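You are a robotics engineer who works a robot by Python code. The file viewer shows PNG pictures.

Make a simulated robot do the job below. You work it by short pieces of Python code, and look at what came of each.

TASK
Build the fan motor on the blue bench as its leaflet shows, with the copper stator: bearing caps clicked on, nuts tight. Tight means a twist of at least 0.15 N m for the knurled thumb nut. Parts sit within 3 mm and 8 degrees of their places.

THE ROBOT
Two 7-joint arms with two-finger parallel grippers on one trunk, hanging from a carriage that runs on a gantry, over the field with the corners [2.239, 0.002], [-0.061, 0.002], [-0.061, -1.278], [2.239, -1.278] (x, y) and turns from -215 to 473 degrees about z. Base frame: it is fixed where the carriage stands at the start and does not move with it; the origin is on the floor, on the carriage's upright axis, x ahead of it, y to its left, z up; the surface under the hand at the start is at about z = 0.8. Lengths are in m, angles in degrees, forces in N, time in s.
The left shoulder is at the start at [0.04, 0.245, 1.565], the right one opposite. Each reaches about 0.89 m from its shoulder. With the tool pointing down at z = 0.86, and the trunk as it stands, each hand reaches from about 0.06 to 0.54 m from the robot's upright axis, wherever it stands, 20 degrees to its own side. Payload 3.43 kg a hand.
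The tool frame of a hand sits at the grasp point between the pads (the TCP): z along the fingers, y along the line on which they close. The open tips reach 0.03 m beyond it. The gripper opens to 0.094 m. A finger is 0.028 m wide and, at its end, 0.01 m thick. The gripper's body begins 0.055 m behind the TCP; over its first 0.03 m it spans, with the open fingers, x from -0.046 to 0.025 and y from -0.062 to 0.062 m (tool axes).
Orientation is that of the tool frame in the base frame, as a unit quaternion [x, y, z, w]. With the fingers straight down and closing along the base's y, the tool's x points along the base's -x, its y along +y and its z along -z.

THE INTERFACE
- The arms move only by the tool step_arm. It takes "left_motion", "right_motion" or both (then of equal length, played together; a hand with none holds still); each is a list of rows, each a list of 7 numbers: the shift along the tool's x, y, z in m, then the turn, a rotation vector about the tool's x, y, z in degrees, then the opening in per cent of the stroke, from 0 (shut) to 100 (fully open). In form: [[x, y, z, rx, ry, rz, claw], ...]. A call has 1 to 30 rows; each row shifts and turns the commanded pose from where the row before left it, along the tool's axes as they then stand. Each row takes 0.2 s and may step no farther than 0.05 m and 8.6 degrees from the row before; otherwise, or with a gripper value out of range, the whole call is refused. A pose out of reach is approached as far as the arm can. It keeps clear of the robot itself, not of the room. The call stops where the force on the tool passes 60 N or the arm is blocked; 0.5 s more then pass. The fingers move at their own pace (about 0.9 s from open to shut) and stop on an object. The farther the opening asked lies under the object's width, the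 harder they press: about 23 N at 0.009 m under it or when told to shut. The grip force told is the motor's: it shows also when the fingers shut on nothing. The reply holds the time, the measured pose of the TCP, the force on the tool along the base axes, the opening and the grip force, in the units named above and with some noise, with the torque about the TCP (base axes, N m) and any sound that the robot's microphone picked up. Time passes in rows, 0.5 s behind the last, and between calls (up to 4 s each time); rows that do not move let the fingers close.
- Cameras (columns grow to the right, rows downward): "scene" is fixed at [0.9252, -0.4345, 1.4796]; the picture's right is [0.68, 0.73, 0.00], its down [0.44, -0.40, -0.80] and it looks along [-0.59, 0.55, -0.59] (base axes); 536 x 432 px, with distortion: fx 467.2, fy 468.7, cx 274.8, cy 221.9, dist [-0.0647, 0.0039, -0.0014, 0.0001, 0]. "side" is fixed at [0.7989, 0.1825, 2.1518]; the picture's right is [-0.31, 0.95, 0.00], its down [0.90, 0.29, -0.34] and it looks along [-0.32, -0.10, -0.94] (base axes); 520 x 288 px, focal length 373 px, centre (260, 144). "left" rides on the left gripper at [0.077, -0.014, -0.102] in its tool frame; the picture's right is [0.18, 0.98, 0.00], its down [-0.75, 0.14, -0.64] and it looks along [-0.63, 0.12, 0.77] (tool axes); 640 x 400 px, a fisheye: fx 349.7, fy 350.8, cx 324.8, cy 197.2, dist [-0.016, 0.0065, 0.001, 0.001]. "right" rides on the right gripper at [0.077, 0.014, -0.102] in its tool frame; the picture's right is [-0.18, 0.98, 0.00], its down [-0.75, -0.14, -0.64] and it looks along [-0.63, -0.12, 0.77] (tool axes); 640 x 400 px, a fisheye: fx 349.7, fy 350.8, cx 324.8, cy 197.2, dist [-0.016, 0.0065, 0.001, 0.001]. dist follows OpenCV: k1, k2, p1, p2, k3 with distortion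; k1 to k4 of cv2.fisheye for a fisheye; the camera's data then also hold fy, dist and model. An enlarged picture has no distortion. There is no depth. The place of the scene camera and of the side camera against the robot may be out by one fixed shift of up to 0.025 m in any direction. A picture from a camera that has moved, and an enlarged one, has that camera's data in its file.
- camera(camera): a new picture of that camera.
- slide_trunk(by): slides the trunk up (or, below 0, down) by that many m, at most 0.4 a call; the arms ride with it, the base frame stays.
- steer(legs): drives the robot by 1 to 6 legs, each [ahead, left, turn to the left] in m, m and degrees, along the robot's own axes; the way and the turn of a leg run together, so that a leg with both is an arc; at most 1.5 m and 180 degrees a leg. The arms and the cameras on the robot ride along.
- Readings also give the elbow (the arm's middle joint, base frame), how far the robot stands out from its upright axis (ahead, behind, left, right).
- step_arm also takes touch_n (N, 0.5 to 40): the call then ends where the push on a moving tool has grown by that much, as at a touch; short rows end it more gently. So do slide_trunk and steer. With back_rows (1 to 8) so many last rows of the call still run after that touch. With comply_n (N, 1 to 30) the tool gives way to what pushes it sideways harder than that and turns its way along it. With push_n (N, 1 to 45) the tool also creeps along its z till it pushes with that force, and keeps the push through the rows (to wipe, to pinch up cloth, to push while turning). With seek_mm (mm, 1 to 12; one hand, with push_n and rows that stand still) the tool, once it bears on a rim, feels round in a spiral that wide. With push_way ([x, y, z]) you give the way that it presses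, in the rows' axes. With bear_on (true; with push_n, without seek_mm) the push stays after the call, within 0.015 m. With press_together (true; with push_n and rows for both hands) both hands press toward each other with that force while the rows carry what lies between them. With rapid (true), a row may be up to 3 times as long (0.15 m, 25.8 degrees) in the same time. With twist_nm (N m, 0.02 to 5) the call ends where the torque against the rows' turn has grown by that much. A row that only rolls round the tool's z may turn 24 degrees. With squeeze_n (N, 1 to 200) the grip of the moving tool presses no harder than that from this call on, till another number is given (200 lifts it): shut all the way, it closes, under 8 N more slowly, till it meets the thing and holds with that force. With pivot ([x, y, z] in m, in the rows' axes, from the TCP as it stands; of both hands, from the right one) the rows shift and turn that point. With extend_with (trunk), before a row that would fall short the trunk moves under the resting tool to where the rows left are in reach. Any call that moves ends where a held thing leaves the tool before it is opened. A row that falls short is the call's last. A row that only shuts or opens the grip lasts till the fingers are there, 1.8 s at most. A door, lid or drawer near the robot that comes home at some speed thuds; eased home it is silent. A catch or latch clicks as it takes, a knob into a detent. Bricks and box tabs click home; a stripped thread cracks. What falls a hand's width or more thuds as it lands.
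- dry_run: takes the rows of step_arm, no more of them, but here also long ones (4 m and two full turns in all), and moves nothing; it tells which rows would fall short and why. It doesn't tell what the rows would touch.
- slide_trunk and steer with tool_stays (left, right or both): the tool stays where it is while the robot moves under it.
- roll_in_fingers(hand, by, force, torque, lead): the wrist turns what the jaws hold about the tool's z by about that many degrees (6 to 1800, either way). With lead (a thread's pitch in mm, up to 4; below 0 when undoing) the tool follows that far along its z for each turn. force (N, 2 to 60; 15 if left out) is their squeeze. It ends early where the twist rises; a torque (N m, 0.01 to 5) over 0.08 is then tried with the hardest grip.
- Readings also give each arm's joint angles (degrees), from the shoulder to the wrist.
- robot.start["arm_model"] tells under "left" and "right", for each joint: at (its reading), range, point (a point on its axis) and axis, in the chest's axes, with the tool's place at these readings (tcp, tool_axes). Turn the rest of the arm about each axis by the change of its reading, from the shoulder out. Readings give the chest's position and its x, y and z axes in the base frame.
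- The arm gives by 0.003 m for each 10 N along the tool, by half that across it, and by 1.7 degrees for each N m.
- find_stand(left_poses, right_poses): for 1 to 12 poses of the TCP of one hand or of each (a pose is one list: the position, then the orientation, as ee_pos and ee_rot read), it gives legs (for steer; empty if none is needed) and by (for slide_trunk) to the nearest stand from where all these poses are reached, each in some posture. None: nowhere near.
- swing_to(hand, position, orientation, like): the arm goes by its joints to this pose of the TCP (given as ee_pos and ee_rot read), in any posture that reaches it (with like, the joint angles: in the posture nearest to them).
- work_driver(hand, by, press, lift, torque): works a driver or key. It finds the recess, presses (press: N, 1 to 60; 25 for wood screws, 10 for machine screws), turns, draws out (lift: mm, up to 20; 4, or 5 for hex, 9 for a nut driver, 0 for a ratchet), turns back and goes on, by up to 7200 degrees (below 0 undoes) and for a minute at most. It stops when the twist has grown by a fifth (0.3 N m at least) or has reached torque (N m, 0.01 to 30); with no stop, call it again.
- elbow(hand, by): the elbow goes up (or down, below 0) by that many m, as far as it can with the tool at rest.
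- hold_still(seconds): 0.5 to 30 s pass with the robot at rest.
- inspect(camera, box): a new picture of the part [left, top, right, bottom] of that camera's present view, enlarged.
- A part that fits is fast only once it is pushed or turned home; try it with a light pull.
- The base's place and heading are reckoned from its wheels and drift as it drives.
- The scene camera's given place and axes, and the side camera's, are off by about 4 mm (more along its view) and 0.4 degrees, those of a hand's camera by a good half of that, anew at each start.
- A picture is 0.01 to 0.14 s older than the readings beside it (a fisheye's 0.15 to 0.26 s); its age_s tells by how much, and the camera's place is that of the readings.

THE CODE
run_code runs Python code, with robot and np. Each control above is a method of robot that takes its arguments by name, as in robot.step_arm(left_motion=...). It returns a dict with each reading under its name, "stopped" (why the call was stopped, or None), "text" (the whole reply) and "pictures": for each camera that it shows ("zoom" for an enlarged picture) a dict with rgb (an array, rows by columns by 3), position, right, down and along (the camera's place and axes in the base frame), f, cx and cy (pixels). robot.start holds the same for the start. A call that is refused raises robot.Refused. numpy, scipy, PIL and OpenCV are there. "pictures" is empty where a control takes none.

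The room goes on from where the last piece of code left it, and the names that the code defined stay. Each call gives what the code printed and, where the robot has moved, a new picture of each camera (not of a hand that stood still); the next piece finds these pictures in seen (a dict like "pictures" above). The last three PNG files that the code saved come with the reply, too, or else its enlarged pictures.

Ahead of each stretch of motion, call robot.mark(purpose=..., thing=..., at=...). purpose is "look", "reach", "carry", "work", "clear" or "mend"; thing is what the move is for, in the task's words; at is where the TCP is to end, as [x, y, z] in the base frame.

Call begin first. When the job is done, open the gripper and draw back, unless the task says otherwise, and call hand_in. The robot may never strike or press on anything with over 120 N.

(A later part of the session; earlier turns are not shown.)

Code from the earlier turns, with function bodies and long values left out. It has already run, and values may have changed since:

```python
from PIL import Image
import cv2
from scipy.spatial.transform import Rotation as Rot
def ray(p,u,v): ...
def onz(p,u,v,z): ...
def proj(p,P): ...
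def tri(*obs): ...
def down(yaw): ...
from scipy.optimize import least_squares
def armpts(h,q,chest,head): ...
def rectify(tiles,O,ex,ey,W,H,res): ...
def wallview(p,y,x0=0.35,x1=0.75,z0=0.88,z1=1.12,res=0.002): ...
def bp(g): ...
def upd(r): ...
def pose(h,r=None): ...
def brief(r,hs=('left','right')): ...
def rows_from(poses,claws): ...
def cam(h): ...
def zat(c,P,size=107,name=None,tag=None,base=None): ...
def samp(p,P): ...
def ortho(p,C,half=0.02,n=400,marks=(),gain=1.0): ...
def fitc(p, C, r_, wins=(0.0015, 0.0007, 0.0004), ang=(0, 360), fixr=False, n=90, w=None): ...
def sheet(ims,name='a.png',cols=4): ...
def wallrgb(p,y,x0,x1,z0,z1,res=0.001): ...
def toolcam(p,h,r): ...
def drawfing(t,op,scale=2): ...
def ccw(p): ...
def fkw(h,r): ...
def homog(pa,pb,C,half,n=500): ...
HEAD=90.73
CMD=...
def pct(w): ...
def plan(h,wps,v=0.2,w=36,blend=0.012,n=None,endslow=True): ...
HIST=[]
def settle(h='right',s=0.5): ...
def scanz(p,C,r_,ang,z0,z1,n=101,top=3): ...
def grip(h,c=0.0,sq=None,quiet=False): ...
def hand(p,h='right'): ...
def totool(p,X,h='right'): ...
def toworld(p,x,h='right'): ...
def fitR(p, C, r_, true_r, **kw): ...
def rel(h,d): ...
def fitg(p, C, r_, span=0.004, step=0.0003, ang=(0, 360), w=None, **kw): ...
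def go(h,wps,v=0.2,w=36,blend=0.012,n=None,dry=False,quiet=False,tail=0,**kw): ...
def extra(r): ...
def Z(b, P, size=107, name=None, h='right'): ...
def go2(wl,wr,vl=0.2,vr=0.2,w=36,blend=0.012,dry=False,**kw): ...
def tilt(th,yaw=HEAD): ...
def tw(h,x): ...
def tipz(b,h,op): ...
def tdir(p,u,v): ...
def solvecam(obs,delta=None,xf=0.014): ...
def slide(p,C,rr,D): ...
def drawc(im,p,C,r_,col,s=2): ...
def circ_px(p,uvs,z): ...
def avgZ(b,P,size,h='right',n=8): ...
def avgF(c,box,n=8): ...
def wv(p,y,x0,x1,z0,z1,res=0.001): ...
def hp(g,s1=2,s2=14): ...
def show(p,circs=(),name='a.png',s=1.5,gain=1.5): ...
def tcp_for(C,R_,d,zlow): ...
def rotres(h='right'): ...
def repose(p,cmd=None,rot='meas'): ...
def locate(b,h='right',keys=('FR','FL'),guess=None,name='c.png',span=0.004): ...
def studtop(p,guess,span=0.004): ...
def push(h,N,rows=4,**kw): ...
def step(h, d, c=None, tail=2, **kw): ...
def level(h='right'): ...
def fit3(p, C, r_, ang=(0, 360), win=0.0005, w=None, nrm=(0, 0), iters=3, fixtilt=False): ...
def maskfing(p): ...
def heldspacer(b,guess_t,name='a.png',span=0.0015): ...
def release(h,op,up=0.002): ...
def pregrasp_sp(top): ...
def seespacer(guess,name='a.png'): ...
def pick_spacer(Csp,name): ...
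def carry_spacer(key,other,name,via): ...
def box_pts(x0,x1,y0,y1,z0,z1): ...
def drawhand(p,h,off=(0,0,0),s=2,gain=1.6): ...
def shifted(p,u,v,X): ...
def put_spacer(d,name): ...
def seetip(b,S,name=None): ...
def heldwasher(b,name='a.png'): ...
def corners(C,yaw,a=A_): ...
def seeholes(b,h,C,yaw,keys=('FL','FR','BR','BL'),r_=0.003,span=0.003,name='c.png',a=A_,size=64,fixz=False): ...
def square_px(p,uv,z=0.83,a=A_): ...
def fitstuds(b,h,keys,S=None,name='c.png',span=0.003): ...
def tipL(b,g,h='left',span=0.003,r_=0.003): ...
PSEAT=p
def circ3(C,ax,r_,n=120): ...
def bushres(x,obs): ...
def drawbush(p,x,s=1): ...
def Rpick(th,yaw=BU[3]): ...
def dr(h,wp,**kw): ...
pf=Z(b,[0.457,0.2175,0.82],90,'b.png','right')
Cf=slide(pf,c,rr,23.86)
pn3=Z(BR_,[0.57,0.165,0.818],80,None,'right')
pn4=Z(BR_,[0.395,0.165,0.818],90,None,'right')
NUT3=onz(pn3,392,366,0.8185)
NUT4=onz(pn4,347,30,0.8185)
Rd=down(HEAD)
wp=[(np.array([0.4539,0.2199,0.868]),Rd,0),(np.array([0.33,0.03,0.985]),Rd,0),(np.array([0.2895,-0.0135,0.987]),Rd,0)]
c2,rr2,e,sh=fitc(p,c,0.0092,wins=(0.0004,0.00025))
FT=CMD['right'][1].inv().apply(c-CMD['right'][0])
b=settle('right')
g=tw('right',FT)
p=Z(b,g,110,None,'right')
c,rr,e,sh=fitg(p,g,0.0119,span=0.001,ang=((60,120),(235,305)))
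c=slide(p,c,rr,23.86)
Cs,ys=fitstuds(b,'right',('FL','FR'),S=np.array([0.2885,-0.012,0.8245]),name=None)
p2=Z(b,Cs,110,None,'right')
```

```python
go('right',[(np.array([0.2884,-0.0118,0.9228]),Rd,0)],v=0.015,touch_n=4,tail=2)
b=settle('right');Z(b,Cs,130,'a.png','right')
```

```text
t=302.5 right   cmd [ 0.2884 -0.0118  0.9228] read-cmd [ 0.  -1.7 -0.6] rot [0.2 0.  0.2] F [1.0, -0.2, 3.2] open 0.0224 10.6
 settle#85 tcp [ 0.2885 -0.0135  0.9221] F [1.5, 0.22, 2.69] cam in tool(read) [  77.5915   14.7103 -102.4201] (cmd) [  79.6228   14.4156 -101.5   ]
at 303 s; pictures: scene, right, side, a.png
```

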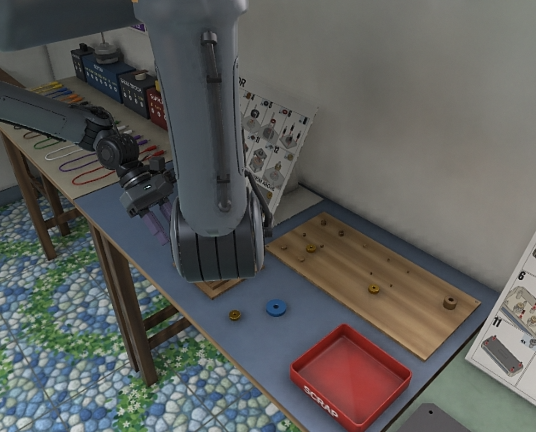

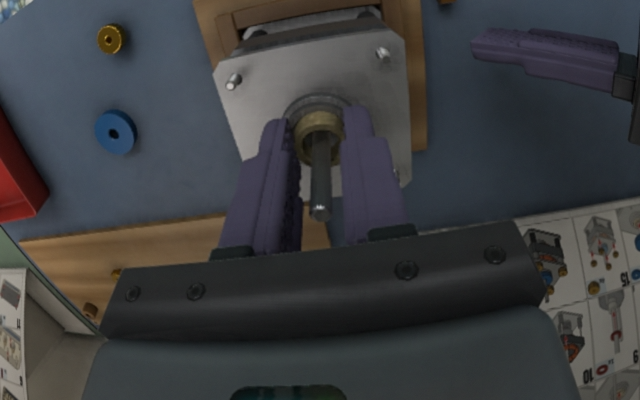

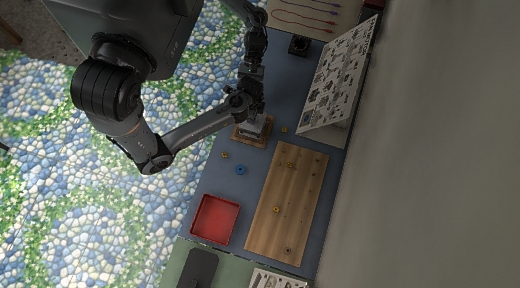

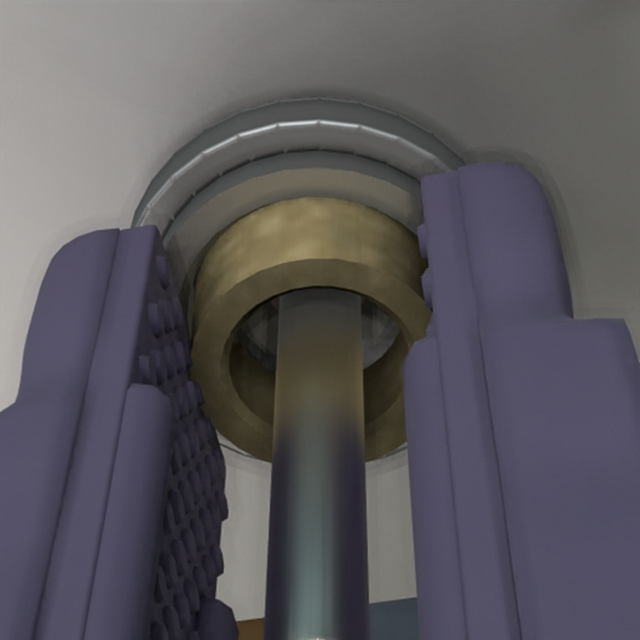

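```python
robot.mark(purpose='clear',thing='felt ring',at=[0.2884,-0.0118,0.93])
go('right',[(rel('right',[0,0,0.0008]),)],n=1,quiet=True);grip('right',pct(0.036),quiet=True)
b=settle('right');p=Z(b,Cs,130,'a.png','right');maskfing(p)
Cs,ys=fitstuds(b,'right',('FL','FR'),S=np.array([0.2885,-0.012,0.8245]),name=None)
S2=Cs+[0.0001,0.0004,-0.0012]
sheet([ortho(p,S2,0.02,600,[(S2,0.0134),(S2,0.01637),(S2,0.01193),(S2,0.0092)],gain=1.6)],'c.png',1)
```

```text
settle#86 tcp [ 0.2882 -0.0133  0.9213] F [0.0, 0.4, -0.05] cam in tool(read) [  78.2839   15.2211 -102.322 ] (cmd) [ 80.1126  15.2219 -99.8   ]
   FL [ 0.2568 -0.0436  0.8926] 2.94 0.013 0.94
   FR [ 0.3225 -0.0434  0.8926] 2.97 0.01 1.0
 studs square [ 0.2895 -0.011   0.893 ] yaw 0.20 res 0.07
at 305 s; pictures: scene, right, side, a.png, c.png
```

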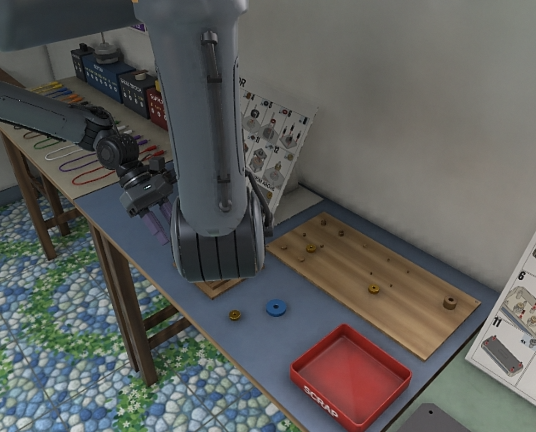

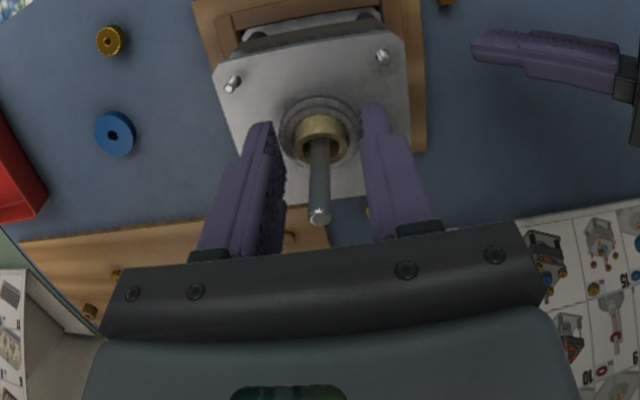

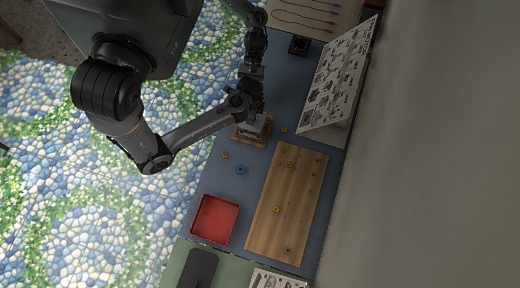

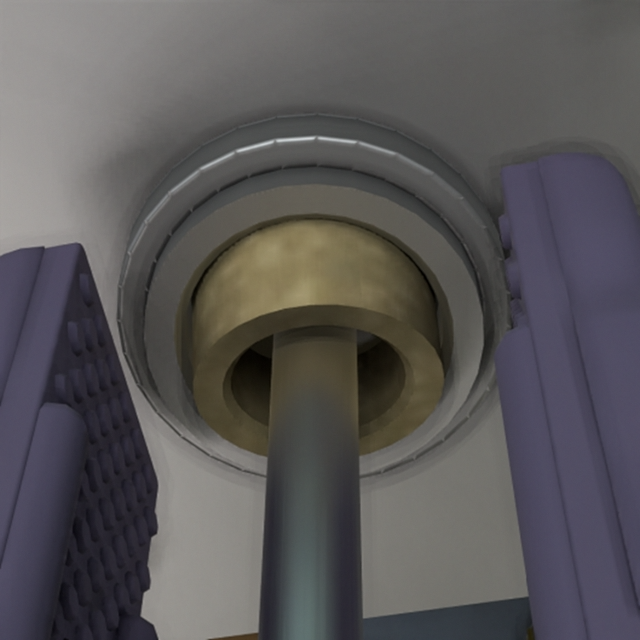

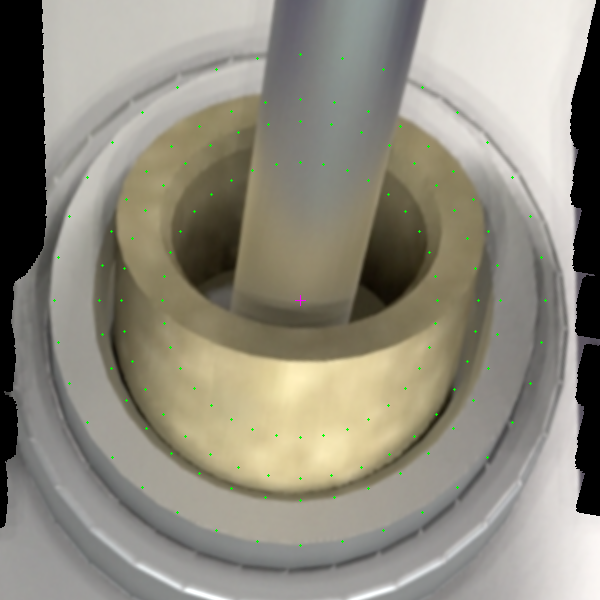

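```python
def fitpts3(p,pts,r_,C0,name=None):
    def f(x):
        ax=Rot.from_rotvec(np.radians([x[3],x[4],0])).apply([0,0,1.]);o=p['position'];out=[]
        for u,v in pts:
            _,d=ray(p,u,v);X=o+d*((x[:3]-o)@ax)/(d@ax);out.append((np.linalg.norm(X-x[:3])-r_)*1000)
        return out
    s=least_squares(f,np.r_[C0,0,0],x_scale=[1e-3]*3+[1,1]);return s.x,np.abs(s.fun).max()
pts=[(320,305),(260,315),(215,345),(193,385),(205,420),(262,454),(365,452),(420,425),(444,385),(425,342),(380,315)]
x,e=fitpts3(p,pts,0.01193,S2+[0,0,0.006]);print((x[:3]-S2)*1000,x[3:],e)
```

```text
[-0.3514  3.1176  3.2756] [-20.053    0.7539] 0.2129697043137084
at 305 s; pictures: none, as the robot has not moved
```

```python
C3,t3,e3=fit3(p,x[:3],0.01193,ang=((-60,60),(120,420-120)),nrm=(x[3],x[4]),win=0.0005);print((C3-S2)*1000,t3,e3)
robot.mark(purpose='mend',thing='felt ring',at=[0.289,-0.0118,0.934])
go('right',[(np.array([0.2890,-0.0118,0.9220]),Rd,pct(0.030))],v=0.01,touch_n=3,tail=2)
r=grip('right',0,12)
b=settle('right');p=Z(b,Cs,130,'a.png','right')
```

```text
[-0.4541  2.6818  3.99  ] [-19.5502   0.068 ] 0.03188086779987165
t=305.8 right   cmd [ 0.289  -0.0118  0.922 ] read-cmd [-0.2 -1.8 -1.8] rot [0.2 0.  0.2] F [-0.3, 0.2, 0.1] open 0.0295 0.1
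t=306.9 stopped=None
 right pos [0.2887, -0.0135, 0.9202] rot [0.713, -0.702, -0.001, -0.002] F [-0.9, 0.4, 0.3] T [-0.02, -0.01, -0.02] open 0.0227 grip 11.2 q [-3.8, 7.5, -51.7, 95.2, -24.2, -86.6, 76.0]
 > right joints allow a turn about the tool's z of: [190.0, -360.0]
 settle#87 tcp [ 0.2888 -0.0135  0.9202] F [-0.13, -0.14, 0.13] cam in tool(read) [  79.0601   14.1916 -101.0559] (cmd) [ 81.2239  14.336  -98.9   ]
at 307 s; pictures: scene, right, side, a.png
```

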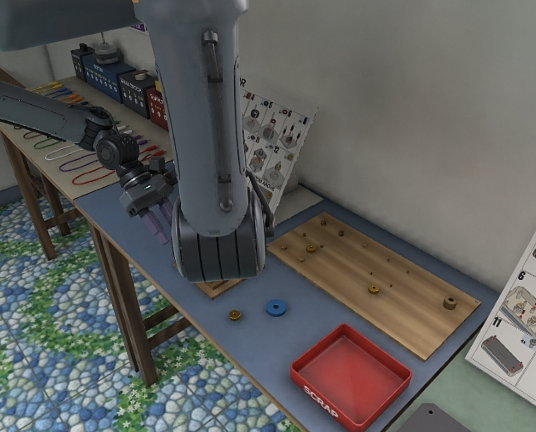

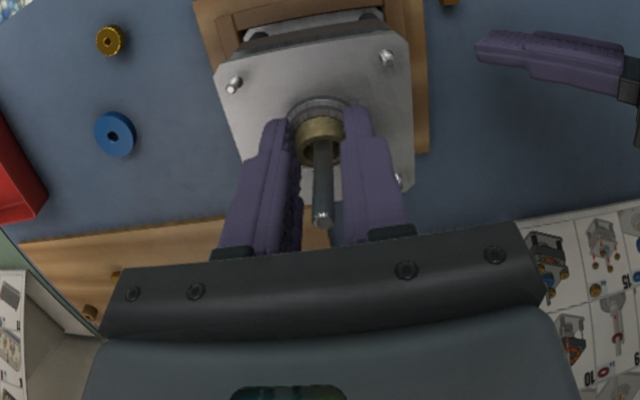

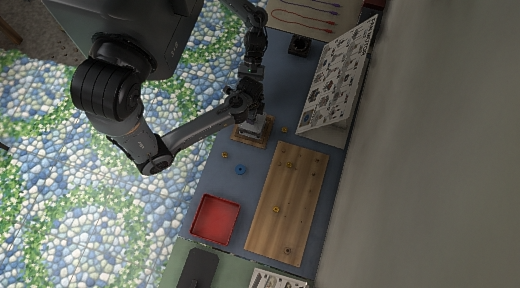

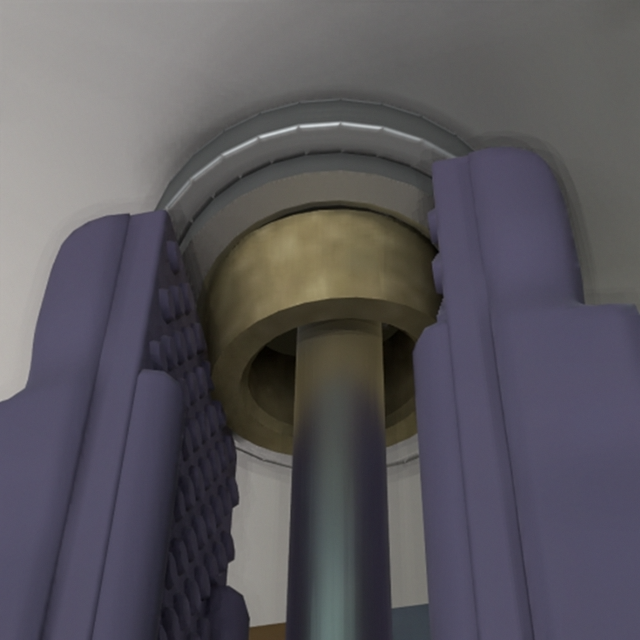

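```python
def seefelt(b,g,tl=(0,0),name='c.png'):
    p=Z(b,g,120,None,'right');maskfing(p)
    best=None
    for t0 in ([tl[0]] if tl[0]!='?' else (0,-4,-8,-12,-16,-20)):
        for dy in (0,-0.0006,0.0006,-0.0012,0.0012):
            C3,t3,e3=fit3(p,g+[0,dy,0],0.01193,ang=((35,65),(115,135),(225,330)),nrm=(t0,0),win=0.0006)
            if best is None or e3<best[2]: best=(C3,t3,e3)
    C3,t3,e3=best;im=np.clip(p['rgb']*1.5,0,255).astype(np.uint8).copy();ax=Rot.from_rotvec([t3[0],t3[1],0],degrees=True).apply([0,0,1.])
    for cc,r_ in ((C3,0.01193),(C3,0.0092),(C3-ax*0.0105,0.01193)):
        for u,v in proj(p,circ3(cc,ax,r_,60)): cv2.circle(im,(int(round(u)),int(round(v))),1,(0,255,0),-1)
    if name: Image.fromarray(im).save(name)
    print(' felt top',C3,'tilt',t3.round(1),'res',round(e3,3),'in tool',(CMD['right'][1].inv().apply(C3-CMD['right'][0])*1000).round(2));return C3,t3,p
go('right',[(np.array([0.2888,-0.0125,0.9345]),Rd,0)],v=0.04,quiet=True)
go('right',[(np.array([0.2886,-0.0198,0.9345]),Rd,0)],v=0.008,touch_n=3.5,tail=2)
b=settle('right')
C3,t3,p=seefelt(b,tw('right',[-0.003,0,0.0262]),('?',0))
```

```text
t=310.8 right STOP: stopped in row 9 (right hand): the force on the tool changed by as much as was asked; the commanded pose now lies on the row's line, as far along as the tool got cmd [ 0.2886 -0.0198  0.9345] read-cmd [-0.3 -1.1 -2.1] rot [ 0.2 -0.1  0.2] F [0.3, 0.2, -0.2] open 0.0226 10.9
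 settle#88 tcp [ 0.2883 -0.0209  0.9324] F [0.04, 0.31, 0.4] cam in tool(read) [  77.7369   15.3696 -102.152 ] (cmd) [ 79.3075  15.6117 -99.7   ]
 felt top [ 0.2888 -0.0153  0.9081] tilt [-17.1  -2.3] res 0.02 in tool [-4.54 -0.23 26.37]
at 311 s; pictures: scene, right, side, c.png
```

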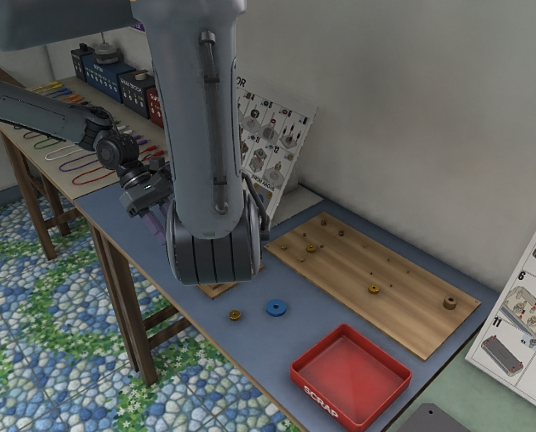

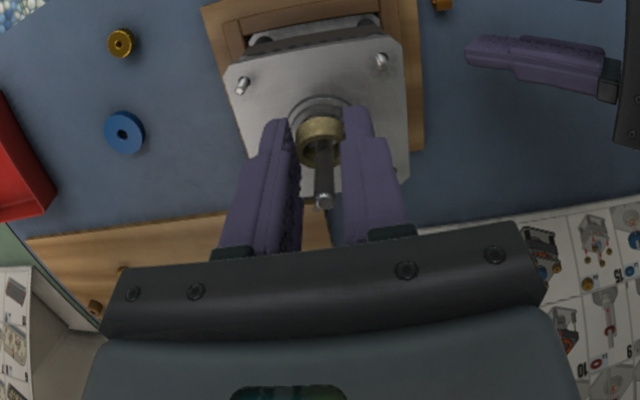

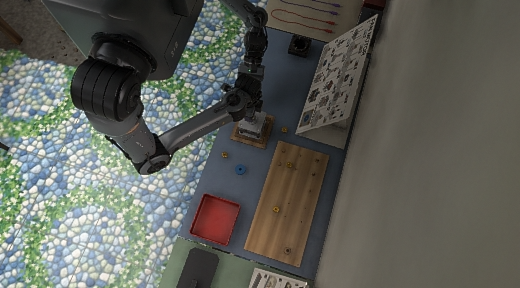

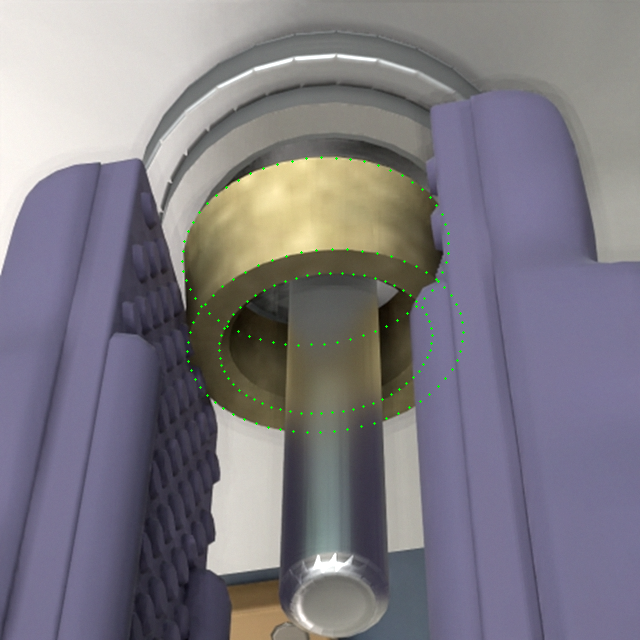

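```python
r=upd(robot.step_arm(right_motion=[[0,0,0,0,0,0,0]]*2,squeeze_n=3));print(r['right_opening'],r['right_grasp_force'])
go('right',[(np.array([0.2886,-0.0222,0.9345]),Rd,0)],v=0.004,touch_n=5,tail=2)
b=settle('right')
C3,t3,p=seefelt(b,tw('right',[-0.0045,0,0.0264]),('?',0))
```

```text
0.0228 2.5
t=313.5 right   cmd [ 0.2886 -0.0222  0.9345] read-cmd [-1.   0.6 -1.1] rot [ 0.3 -0.2  0.1] F [0.7, 1.6, -1.6] open 0.0227 3.4
 settle#89 tcp [ 0.2875 -0.0217  0.9334] F [0.84, 1.5, -0.31] cam in tool(read) [  78.9289   14.6369 -100.989 ] (cmd) [ 79.0037  15.9078 -99.4   ]
 felt top [ 0.2887 -0.0187  0.9092] tilt [-5.5  1.3] res 0.02 in tool [-3.51 -0.14 25.25]
at 314 s; pictures: scene, side, c.png
```

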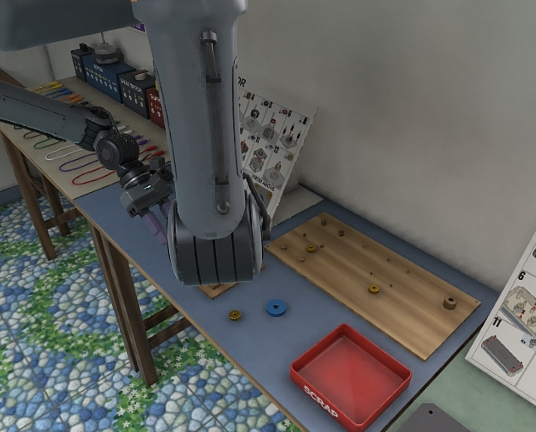

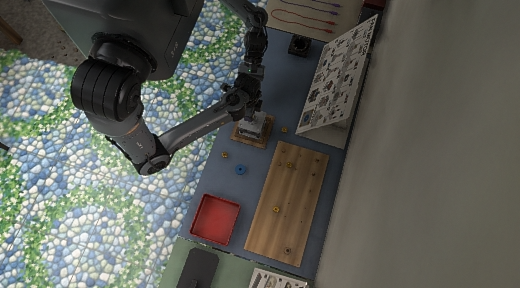

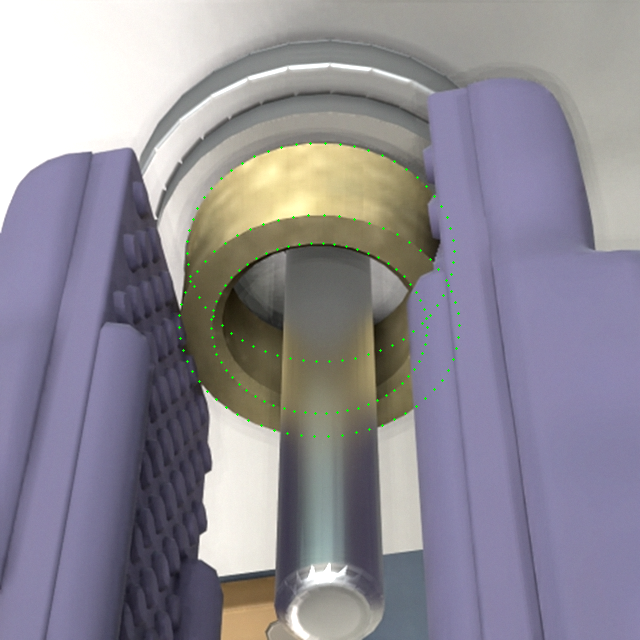

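```python
go('right',[(np.array([0.2888,-0.0237,0.9345]),Rd,0)],v=0.004,touch_n=4,tail=2)
b=settle('right')
C3,t3,p=seefelt(b,tw('right',[-0.003,0,0.0255]),('?',0))
```

```text
t=315.4 right   cmd [ 0.2888 -0.0237  0.9345] read-cmd [-1.2  2.1 -1.6] rot [ 0.3 -0.2  0.1] F [0.2, 2.0, -0.4] open 0.0227 3.1
 settle#90 tcp [ 0.2876 -0.0216  0.9329] F [0.3, 1.41, -0.01] cam in tool(read) [  79.1181   15.4399 -100.8923] (cmd) [ 77.5924  16.7899 -98.8   ]
 felt top [ 0.2888 -0.0215  0.9109] tilt [-0.6  3. ] res 0.035 in tool [-2.2  -0.01 23.59]
at 316 s; pictures: scene, side, c.png
```

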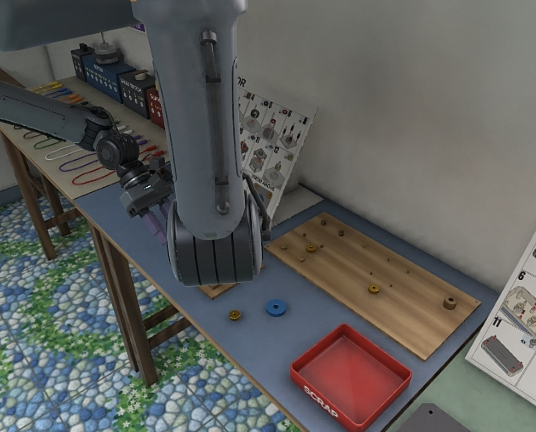

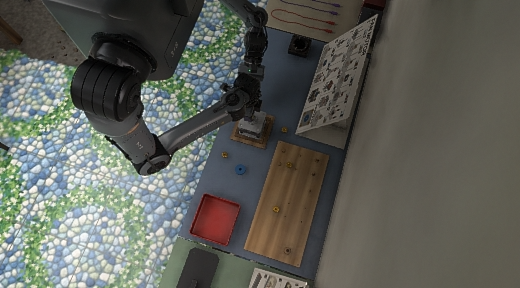

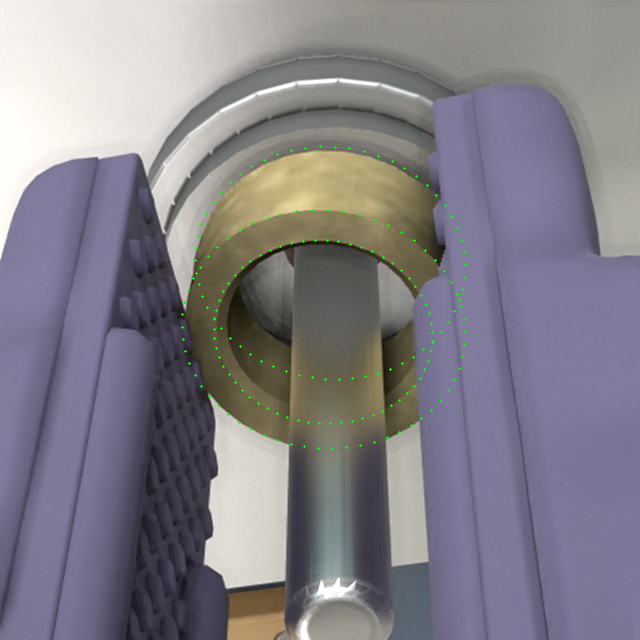

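```python
def fitm(p,C,circs,tl=(0,0),free=(1,1,1,1,0),wins=(0.0006,0.0004,0.00025,0.0002)):
    # several coaxial circles (r, dz, angle ranges) of one body; free = x,y,z,tilt x,tilt y
    x=np.r_[np.array(C,float),tl[0],tl[1]];x0=x.copy();o=p['position'];free=np.array(free,bool)
    for win in wins:
        R_=Rot.from_rotvec([x[3],x[4],0],degrees=True);ax=R_.apply([0,0,1.]);Ds=[]
        for r_,dz,ang in circs:
            a=np.radians(np.concatenate([np.arange(u,v,2.) for u,v in ang]));Uw=R_.apply(np.stack([np.cos(a),np.sin(a),0*a],1));t=np.linspace(-win,win,41);c0=x[:3]+ax*dz
            S_=samp(p,c0+Uw[:,None,:]*(r_+t)[None,:,None]);G=np.linalg.norm(np.gradient(S_,axis=1),axis=2);ok=~np.isnan(G).any(1);G=np.nan_to_num(G)
            k=np.clip(G[:,1:-1].argmax(1)+1,1,39);i=np.arange(len(a));y0,y1,y2=G[i,k-1],G[i,k],G[i,k+1];den=y0-2*y1+y2;dk=np.where(den<-1e-9,0.5*(y0-y2)/np.minimum(den,-1e-9),0).clip(-1,1)
            Ds.append((c0+Uw*(r_+t[k]+dk*(t[1]-t[0]))[:,None]-o)[ok])
        def f(z):
            y=x.copy();y[free]=z;n_=Rot.from_rotvec([y[3],y[4],0],degrees=True).apply([0,0,1]);out=[]
            for (r_,dz,ang),D in zip(circs,Ds):
                c0=y[:3]+n_*dz;Q=o+D*((c0-o)@n_/(D@n_))[:,None];out.append((np.linalg.norm(Q-c0,axis=1)-r_)*1000)
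            return np.concatenate(out)
        s=least_squares(f,x[free],loss='cauchy',f_scale=max(0.05,win*150),x_scale=np.array([1e-3]*3+[1,1])[free]);x[free]=s.x
    return x[:3],x[3:],float(np.median(np.abs(s.fun))),float((np.abs(s.fun)<0.1).mean())
def drawm(p,items,name='c.png',gain=1.4):
    im=np.clip(p['rgb']*float(gain),0,255).astype(np.uint8).copy();cols=[(0,255,0),(255,0,255),(0,255,255)]
    for j,(C,tl,circs) in enumerate(items):
        R_=Rot.from_rotvec([tl[0],tl[1],0],degrees=True)
        for r_,dz,ang in circs:
            a=np.radians(np.concatenate([np.arange(u,v,5.) for u,v in ang]))
            for u,v in proj(p,C+R_.apply(np.stack([r_*np.cos(a),r_*np.sin(a),0*a+dz],1))): cv2.circle(im,(int(round(u)),int(round(v))),1,cols[j%3],-1)
    if name: Image.fromarray(im).save(name)
    return im
FELT=[(0.01193,0,((30,62),(118,135),(220,335))),(0.0092,0,((-30,55),(125,150),(215,330))),(0.01193,-0.0105,((225,320),))]
SEATC=[(0.01637,0,((225,320),)),(0.01342,0,((230,315),))]
C3,t3,e,sh=fitm(p,tw('right',[-0.0028,0,0.0255]),FELT,(-2,0));print((CMD['right'][1].inv().apply(C3-CMD['right'][0])*1000).round(2),t3,e,sh)
FT=CMD['right'][1].inv().apply(C3-CMD['right'][0]);FTL=t3
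drawm(p,[(C3,t3,FELT)],'b.png')
go('right',[(np.array([0.2893,-0.0108,0.9335])-np.r_[Rd.apply(FT)[:2],0],Rd,0)],v=0.02,squeeze_n=14)
def feltseat(b,name='c.png'):
    global FT,FTL
    Cs,ys=fitstuds(b,'right',('FL','FR'),S=np.array([0.2890,-0.0115,0.8248]),name=None)
    p=Z(b,tw('right',FT)+[0,-0.002,-0.006],130,None,'right');maskfing(p)
    C3,t3,e,sh=fitm(p,tw('right',FT),FELT,FTL);FT=CMD['right'][1].inv().apply(C3-CMD['right'][0]);FTL=t3;print(' felt',FT*1000,t3,e,sh)
    best=min((fitm(p,Cs+[dx,dy,-0.0012],SEATC,free=(1,1,0,0,0)) for dx in(0,-0.0005) for dy in(-0.0005,0,0.0005)),key=lambda z:z[2]);Sx=best[0];print(' seat-studs',(Sx-Cs)*1000,best[2:])
    bot=C3-Rot.from_rotvec([t3[0],t3[1],0],degrees=True).apply([0,0,0.0105]);print(' seat - felt bottom',((Sx-bot)*1000).round(2))
    drawm(p,[(C3,t3,FELT),(Sx,(0,0),SEATC)],name);return Sx-bot
b=settle('right');d=feltseat(b)
```

```text
[-4.62 -0.61 27.7 ] [0.5391 0.    ] 0.07802630750661926 0.5702127659574469
t=317.0 right   cmd [ 0.2888 -0.0154  0.9335] read-cmd [-1.8  0.7 -2.1] rot [ 0.2 -0.2 -0. ] F [-0.4, 0.1, -0.5] open 0.022 12.2
 settle#91 tcp [ 0.2869 -0.0148  0.9315] F [-0.44, -0.38, -0.06] cam in tool(read) [  79.5144   13.1841 -102.4197] (cmd) [ 79.5863  15.4689 -99.8   ]
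   FL [ 0.2568 -0.0457  0.8929] 2.93 0.017 0.92
   FR [ 0.322  -0.0455  0.8929] 2.94 0.011 1.0
 studs square [ 0.2893 -0.0128  0.8925] yaw 0.16 res 0.01
 felt [-4.9558 -0.7396 28.2547] [1.2205 0.    ] 0.07407855679313069 0.6096491228070176
 seat-studs [-0.5867 -0.6727 -1.2   ] (0.04134967523532207, 0.9340659340659341)
 seat - felt bottom [-0.68 -3.22 -3.4 ]
at 318 s; pictures: scene, right, side, b.png, c.png
```

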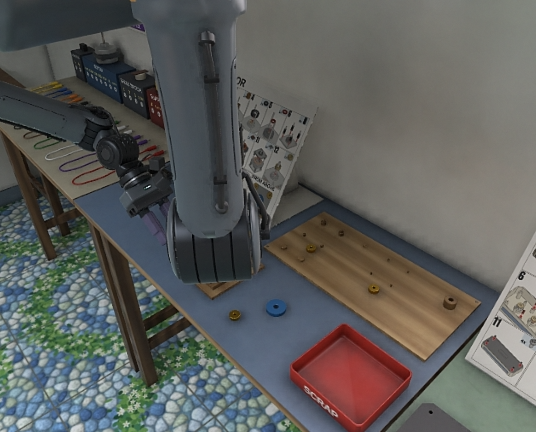

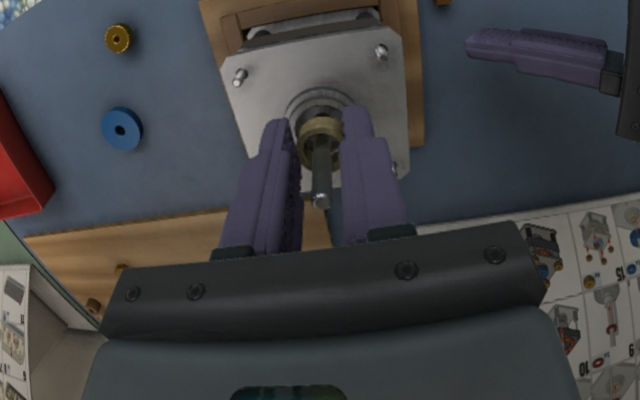

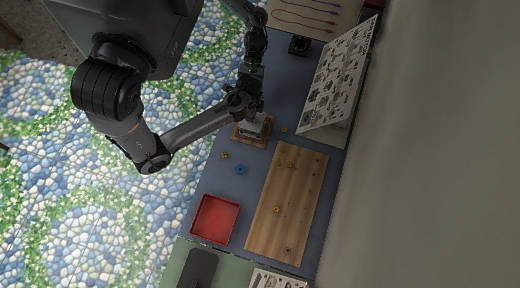

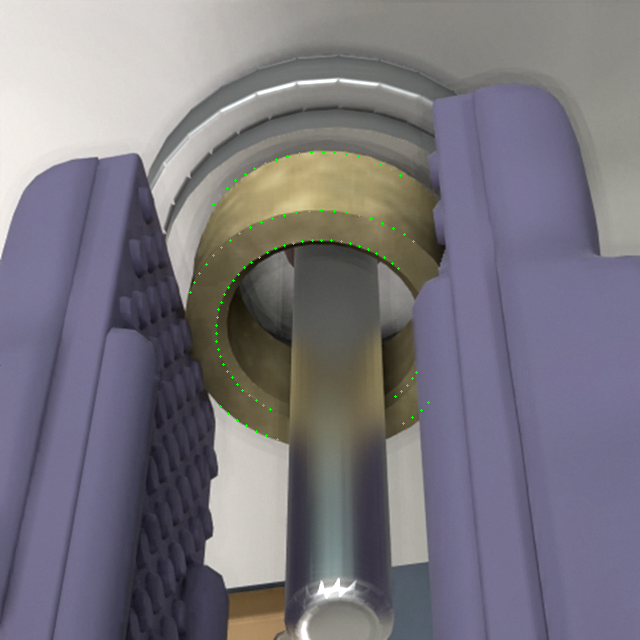

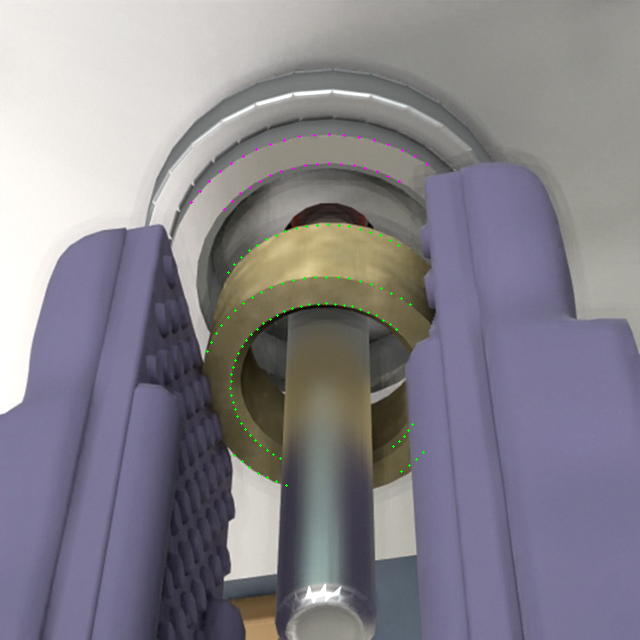

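```python
def radii(p,C,tl,circs,win=0.0004):
    R_=Rot.from_rotvec([tl[0],tl[1],0],degrees=True);ax=R_.apply([0,0,1.]);out=[]
    for r_,dz,ang in circs:
        o_=[]
        for u,v in ang:
            a=np.radians(np.arange(u,v,2.));Uw=R_.apply(np.stack([np.cos(a),np.sin(a),0*a],1));t=np.linspace(-win,win,81)
            S_=samp(p,C+ax*dz+Uw[:,None,:]*(r_+t)[None,:,None]);G=np.linalg.norm(np.gradient(S_,axis=1),axis=2);ok=~np.isnan(G).any(1)
            o_.append((u,v,round(float(np.median(t[np.nan_to_num(G).argmax(1)][ok]))*1000,2) if ok.any() else None))
        out.append(o_);print('   r',r_,dz,o_)
full=lambda r_,dz:(r_,dz,[(u,u+30) for u in range(0,360,30)])
c,rr,e,sh=fitc(pf,Cf,0.01193,wins=(0.0003,0.0002));print(c,rr)
radii(pf,c,(0,0),[full(0.01193,0),full(0.0092,0),(0.0083,-0.0009,[(u,u+30) for u in range(0,180,30)]),(0.01193,-0.0105,[(u,u+30) for u in range(210,330,30)])])
p=Z(b,tw('right',FT)+[0,-0.001,-0.003],90,'a.png','right')
for zt in (0.0245,0.0263,0.028):
    o=p['position'];g=tw('right',FT);g=o+(g-o)*(CMD['right'][0][2]-zt-o[2])/(g[2]-o[2])
    C3,t3,e,sh=fitm(p,g,[(0.01193,0,((50,62),(118,130),(225,320))),(0.0092,0,((230,320),)),(0.01193,-0.0105,((235,310),))],FTL,free=(1,1,0,1,0));print(zt,CMD['right'][1].inv().apply(C3-CMD['right'][0])*1000,t3,e,sh)
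    radii(p,C3,t3,[full(0.01193,0),full(0.0092,0),(0.01193,-0.0105,[(u,u+30) for u in range(210,330,30)])])
```

```text
[0.4539 0.2199 0.8199] 0.011930353391898242
   r 0.01193 0 [(0, 30, 0.0), (30, 60, 0.01), (60, 90, -0.01), (90, 120, 0.0), (120, 150, -0.01), (150, 180, 0.0), (180, 210, 0.02), (210, 240, 0.0), (240, 270, -0.01), (270, 300, 0.01), (300, 330, -0.02), (330, 360, 0.02)]
   r 0.0092 0 [(0, 30, -0.06), (30, 60, -0.09), (60, 90, -0.07), (90, 120, -0.06), (120, 150, -0.07), (150, 180, -0.04), (180, 210, -0.05), (210, 240, -0.06), (240, 270, -0.06), (270, 300, -0.06), (300, 330, -0.08), (330, 360, -0.06)]
   r 0.0083 -0.0009 [(0, 30, 0.08), (30, 60, 0.1), (60, 90, 0.1), (90, 120, 0.09), (120, 150, 0.06), (150, 180, 0.05)]
   r 0.01193 -0.0105 [(210, 240, -0.14), (240, 270, -0.03), (270, 300, 0.0), (300, 330, -0.03)]
0.0245 [-2.9562 -0.3121 24.5   ] [1.3995 0.    ] 0.056134115588054104 0.7342657342657343
   r 0.01193 0 [(0, 30, -0.17), (30, 60, -0.4), (60, 90, 0.03), (90, 120, -0.01), (120, 150, -0.19), (150, 180, -0.22), (180, 210, -0.1), (210, 240, -0.05), (240, 270, 0.03), (270, 300, 0.07), (300, 330, 0.08), (330, 360, -0.24)]
   r 0.0092 0 [(0, 30, -0.4), (30, 60, 0.01), (60, 90, -0.17), (90, 120, -0.06), (120, 150, 0.0), (150, 180, -0.04), (180, 210, -0.09), (210, 240, -0.06), (240, 270, -0.02), (270, 300, 0.0), (300, 330, -0.08), (330, 360, -0.23)]
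   r 0.01193 -0.0105 [(210, 240, 0.33), (240, 270, 0.13), (270, 300, -0.08), (300, 330, -0.36)]
0.0263 [-3.9478 -0.5533 26.3   ] [1.4996 0.    ] 0.05973824979098666 0.6713286713286714
   r 0.01193 0 [(0, 30, -0.17), (30, 60, -0.36), (60, 90, 0.01), (90, 120, 0.25), (120, 150, -0.02), (150, 180, -0.31), (180, 210, -0.24), (210, 240, 0.01), (240, 270, 0.04), (270, 300, 0.07), (300, 330, 0.25), (330, 360, -0.16)]
   r 0.0092 0 [(0, 30, -0.32), (30, 60, -0.33), (60, 90, -0.1), (90, 120, 0.16), (120, 150, 0.22), (150, 180, 0.19), (180, 210, 0.01), (210, 240, -0.05), (240, 270, -0.04), (270, 300, -0.01), (300, 330, -0.04), (330, 360, -0.18)]
   r 0.01193 -0.0105 [(210, 240, 0.4), (240, 270, 0.26), (270, 300, 0.0), (300, 330, -0.31)]
0.028 [-4.847  -0.7687 28.    ] [1.1122 0.    ] 0.06815585839480172 0.6573426573426573
   r 0.01193 0 [(0, 30, 0.01), (30, 60, -0.05), (60, 90, -0.02), (90, 120, 0.36), (120, 150, -0.01), (150, 180, -0.23), (180, 210, -0.25), (210, 240, 0.06), (240, 270, 0.06), (270, 300, 0.09), (300, 330, 0.28), (330, 360, -0.04)]
   r 0.0092 0 [(0, 30, -0.15), (30, 60, -0.09), (60, 90, -0.06), (90, 120, 0.26), (120, 150, 0.15), (150, 180, -0.04), (180, 210, -0.02), (210, 240, -0.04), (240, 270, -0.06), (270, 300, -0.04), (300, 330, -0.04), (330, 360, -0.11)]
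   r 0.01193 -0.0105 [(210, 240, 0.4), (240, 270, 0.27), (270, 300, 0.02), (300, 330, -0.34)]
at 318 s; pictures: a.png
```

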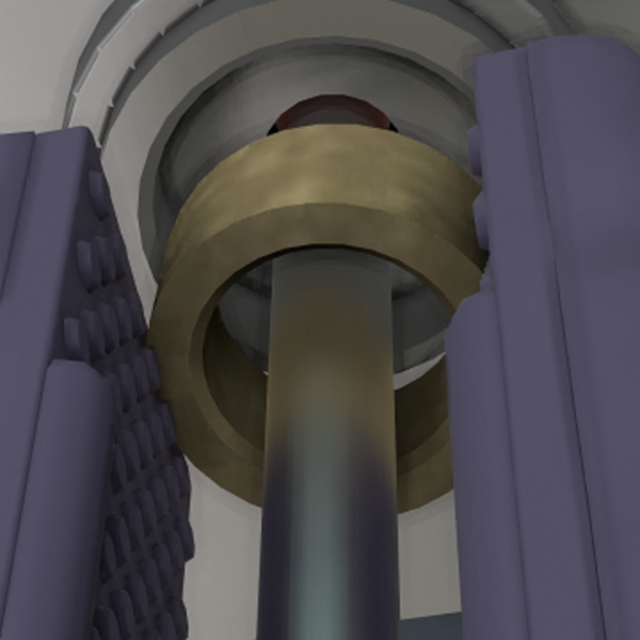

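```python
FELT=[(0.01193,0,((20,62),(112,140),(215,335))),(0.00914,0,((-40,60),(120,150),(205,320))),(0.00838,-0.0009,((-10,55),(125,150))),(0.01191,-0.0105,((225,320),))]
maskfing(p)
for zt in (0.0245,0.0263,0.028):
    o=p['position'];g=tw('right',FT);g=o+(g-o)*(CMD['right'][0][2]-zt-o[2])/(g[2]-o[2])
    C3,t3,e,sh=fitm(p,g,FELT,(1,3),free=(1,1,1,1,1),wins=(0.0005,0.0003,0.0002,0.0002,0.00015));print(zt,CMD['right'][1].inv().apply(C3-CMD['right'][0])*1000,t3,e,sh)
radii(p,C3,t3,FELT);drawm(p,[(C3,t3,FELT)],'a.png',1.8)
```

```text
0.0245 [-3.3387 -0.246  25.3216] [1.2151 3.1049] 0.018839750434748725 0.9407665505226481
0.0263 [-3.3387 -0.2461 25.3216] [1.2152 3.1049] 0.01885250377174283 0.9407665505226481
0.028 [-3.3387 -0.2461 25.3216] [1.2152 3.1049] 0.018850414165856935 0.9407665505226481
   r 0.01193 0 [(20, 62, -0.01), (112, 140, -0.01), (215, 335, 0.02)]
   r 0.00914 0 [(-40, 60, 0.01), (120, 150, 0.02), (205, 320, -0.01)]
   r 0.00838 -0.0009 [(-10, 55, 0.0), (125, 150, 0.0)]
   r 0.01191 -0.0105 [(225, 320, 0.0)]
at 318 s; pictures: a.png
```

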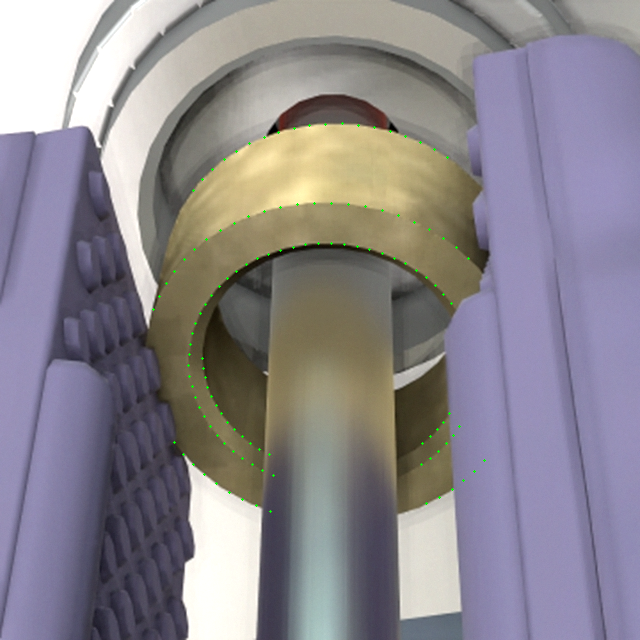

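```python
FT=CMD['right'][1].inv().apply(C3-CMD['right'][0]);FAX=CMD['right'][1].inv().apply(Rot.from_rotvec([t3[0],t3[1],0],degrees=True).apply([0,0,1.]))
x80=HIST[80]
Cs80=np.array([0.2877,-0.0148,0.8917])
print('seat from left view',[(np.round((z[0]-Cs80)*1000,2),z[2:]) for z in [fitm(PSEAT,Cs80+[0.0001,0.0004,-0.0012],[(0.01637,0,((120,420),)),(0.01342,0,((120,420),))],free=(1,1,1,0,0))]])
def feltseat(b,name='c.png',dz=-0.0013):
    global FT,FAX,SX
    Cs,ys=fitstuds(b,'right',('FL','FR'),S=np.array([0.2890,-0.0120,0.8248]),name=None)
    p=Z(b,tw('right',FT)+[0,-0.002,-0.006],115,None,'right');maskfing(p)
    ax=CMD['right'][1].apply(FAX);tl=(-np.degrees(ax[1]),np.degrees(ax[0]))
    C3,t3,e,sh=fitm(p,tw('right',FT),FELT,tl,free=(1,1,1,1,1),wins=(0.0005,0.0003,0.0002,0.0002,0.00015));FT=CMD['right'][1].inv().apply(C3-CMD['right'][0]);print(' felt',FT*1000,t3,round(e,3),round(sh,2))
    ax=Rot.from_rotvec([t3[0],t3[1],0],degrees=True).apply([0,0,1.]);FAX=CMD['right'][1].inv().apply(ax)
    best=min((fitm(p,Cs+[dx,dy,dz],SEATC,free=(1,1,0,0,0)) for dx in(0,-0.0005) for dy in(-0.0005,0,0.0005)),key=lambda z:z[2]);SX=best[0];print(' seat-studs',(SX-Cs)*1000,best[2:])
    bot=C3-ax*0.0105;print(' seat - felt bottom',((SX-bot)*1000).round(2))
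    drawm(p,[(C3,t3,FELT),(SX,(0,0),SEATC)],name);return SX-bot
d=feltseat(b,None)
Rl=Rot.from_rotvec([-t3[0],-t3[1],0],degrees=True)*Rd
botT=FT-FAX*0.0105
go('right',[(SX+[0,0,0.002]-Rl.apply(botT),Rl,0)],v=0.01,w=8)
b=settle('right');d=feltseat(b)
```

```text
seat from left view [(array([ 0.05,  0.87, -1.76]), (0.03974195862719524, 0.96))]
   FL [ 0.2568 -0.0457  0.8929] 2.93 0.014 0.94
   FR [ 0.322  -0.0455  0.8929] 2.95 0.011 1.0
 studs square [ 0.2893 -0.0128  0.8925] yaw 0.16 res 0.01
 felt [-3.3287 -0.2509 25.3363] [1.1838 3.1137] 0.02 0.95
 seat-studs [-0.5828 -0.6118 -1.3   ] (0.043284289296285916, 0.967032967032967)
 seat - felt bottom [ 0.37 -1.52 -6.44]
t=319.0 right   cmd [ 0.2872 -0.0162  0.9291] read-cmd [-0.2 -0.5 -1.1] rot [ 0.5 -0.4  0.2] F [0.3, 0.9, -0.1] open 0.022 12.2
 settle#92 tcp [ 0.287  -0.0169  0.928 ] F [0.12, 0.05, 0.46] cam in tool(read) [  78.4614   15.4163 -103.2436] (cmd) [  80.0799   15.9836 -101.3868]
   FL [ 0.2568 -0.0457  0.8929] 2.91 0.013 0.98
   FR [ 0.322  -0.0456  0.8929] 2.95 0.011 1.0
 studs square [ 0.2894 -0.0128  0.8925] yaw 0.11 res 0.01
 felt [-3.376  -0.2239 25.3302] [0.024  0.0551] 0.021 0.93
 seat-studs [-0.5991 -0.6259 -1.3   ] (0.039939248122379534, 0.9540229885057471)
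 seat - felt bottom [ 0.07 -0.12 -2.09]
at 319 s; pictures: scene, right, side, c.png
```

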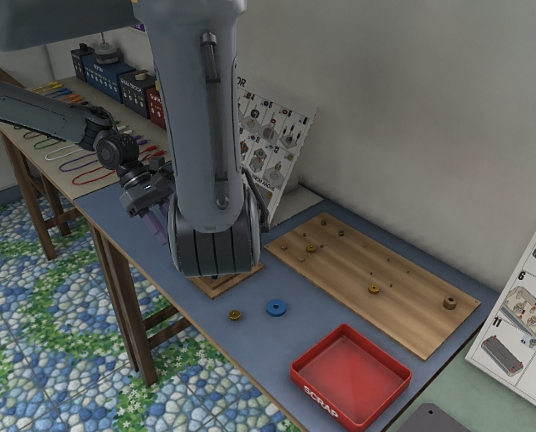

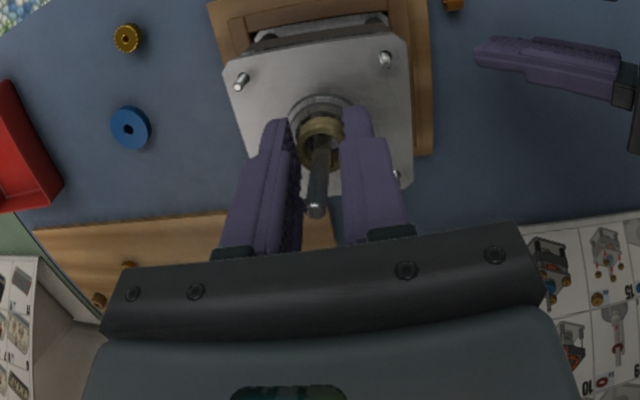

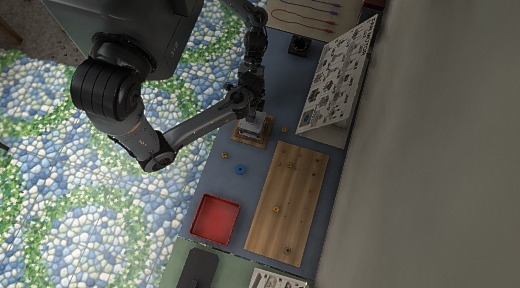

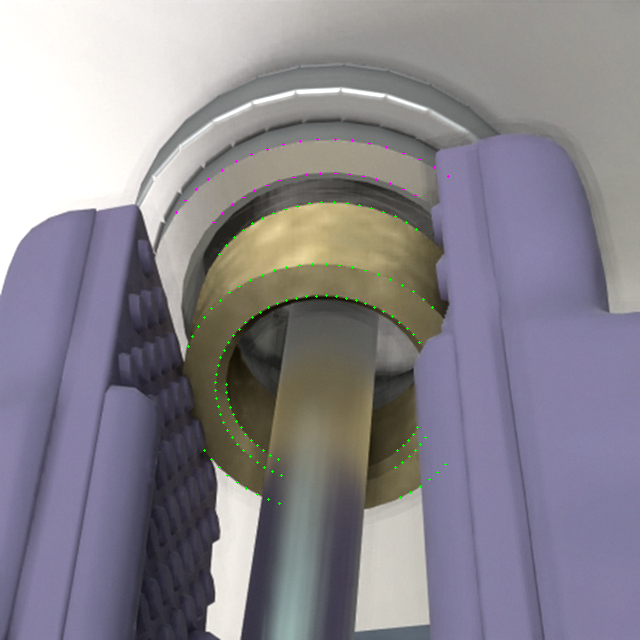

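```python
go('right',[(rel('right',[0,0,-0.0072]),)],v=0.006,touch_n=2.5,tail=2)
b=settle('right');d=feltseat(b)
```

```text
t=321.6 right   cmd [ 0.2872 -0.0162  0.9219] read-cmd [-0.5 -0.2  0.1] rot [ 0.5 -0.2  0.1] F [-0.3, -0.1, 0.6] open 0.022 12.4
 settle#93 tcp [ 0.2866 -0.0165  0.9221] F [-0.27, -0.06, 0.22] cam in tool(read) [  78.9328   15.0806 -100.5132] (cmd) [ 80.1504  15.9605 -99.9817]
   FL [ 0.2566 -0.0456  0.8929] 2.9 0.013 0.98
   FR [ 0.3217 -0.0455  0.8929] 2.94 0.01 1.0
 studs square [ 0.2892 -0.0126  0.8923] yaw 0.13 res 0.03
 felt [-3.579  -0.2745 25.6064] [ 0.4871 -0.0857] 0.03 0.84
 seat-studs [-0.5712 -0.6316 -1.3   ] (0.0440000700937266, 0.9425287356321839)
 seat - felt bottom [-0.16 -0.2   5.2 ]
at 322 s; pictures: scene, right, side, c.png
```

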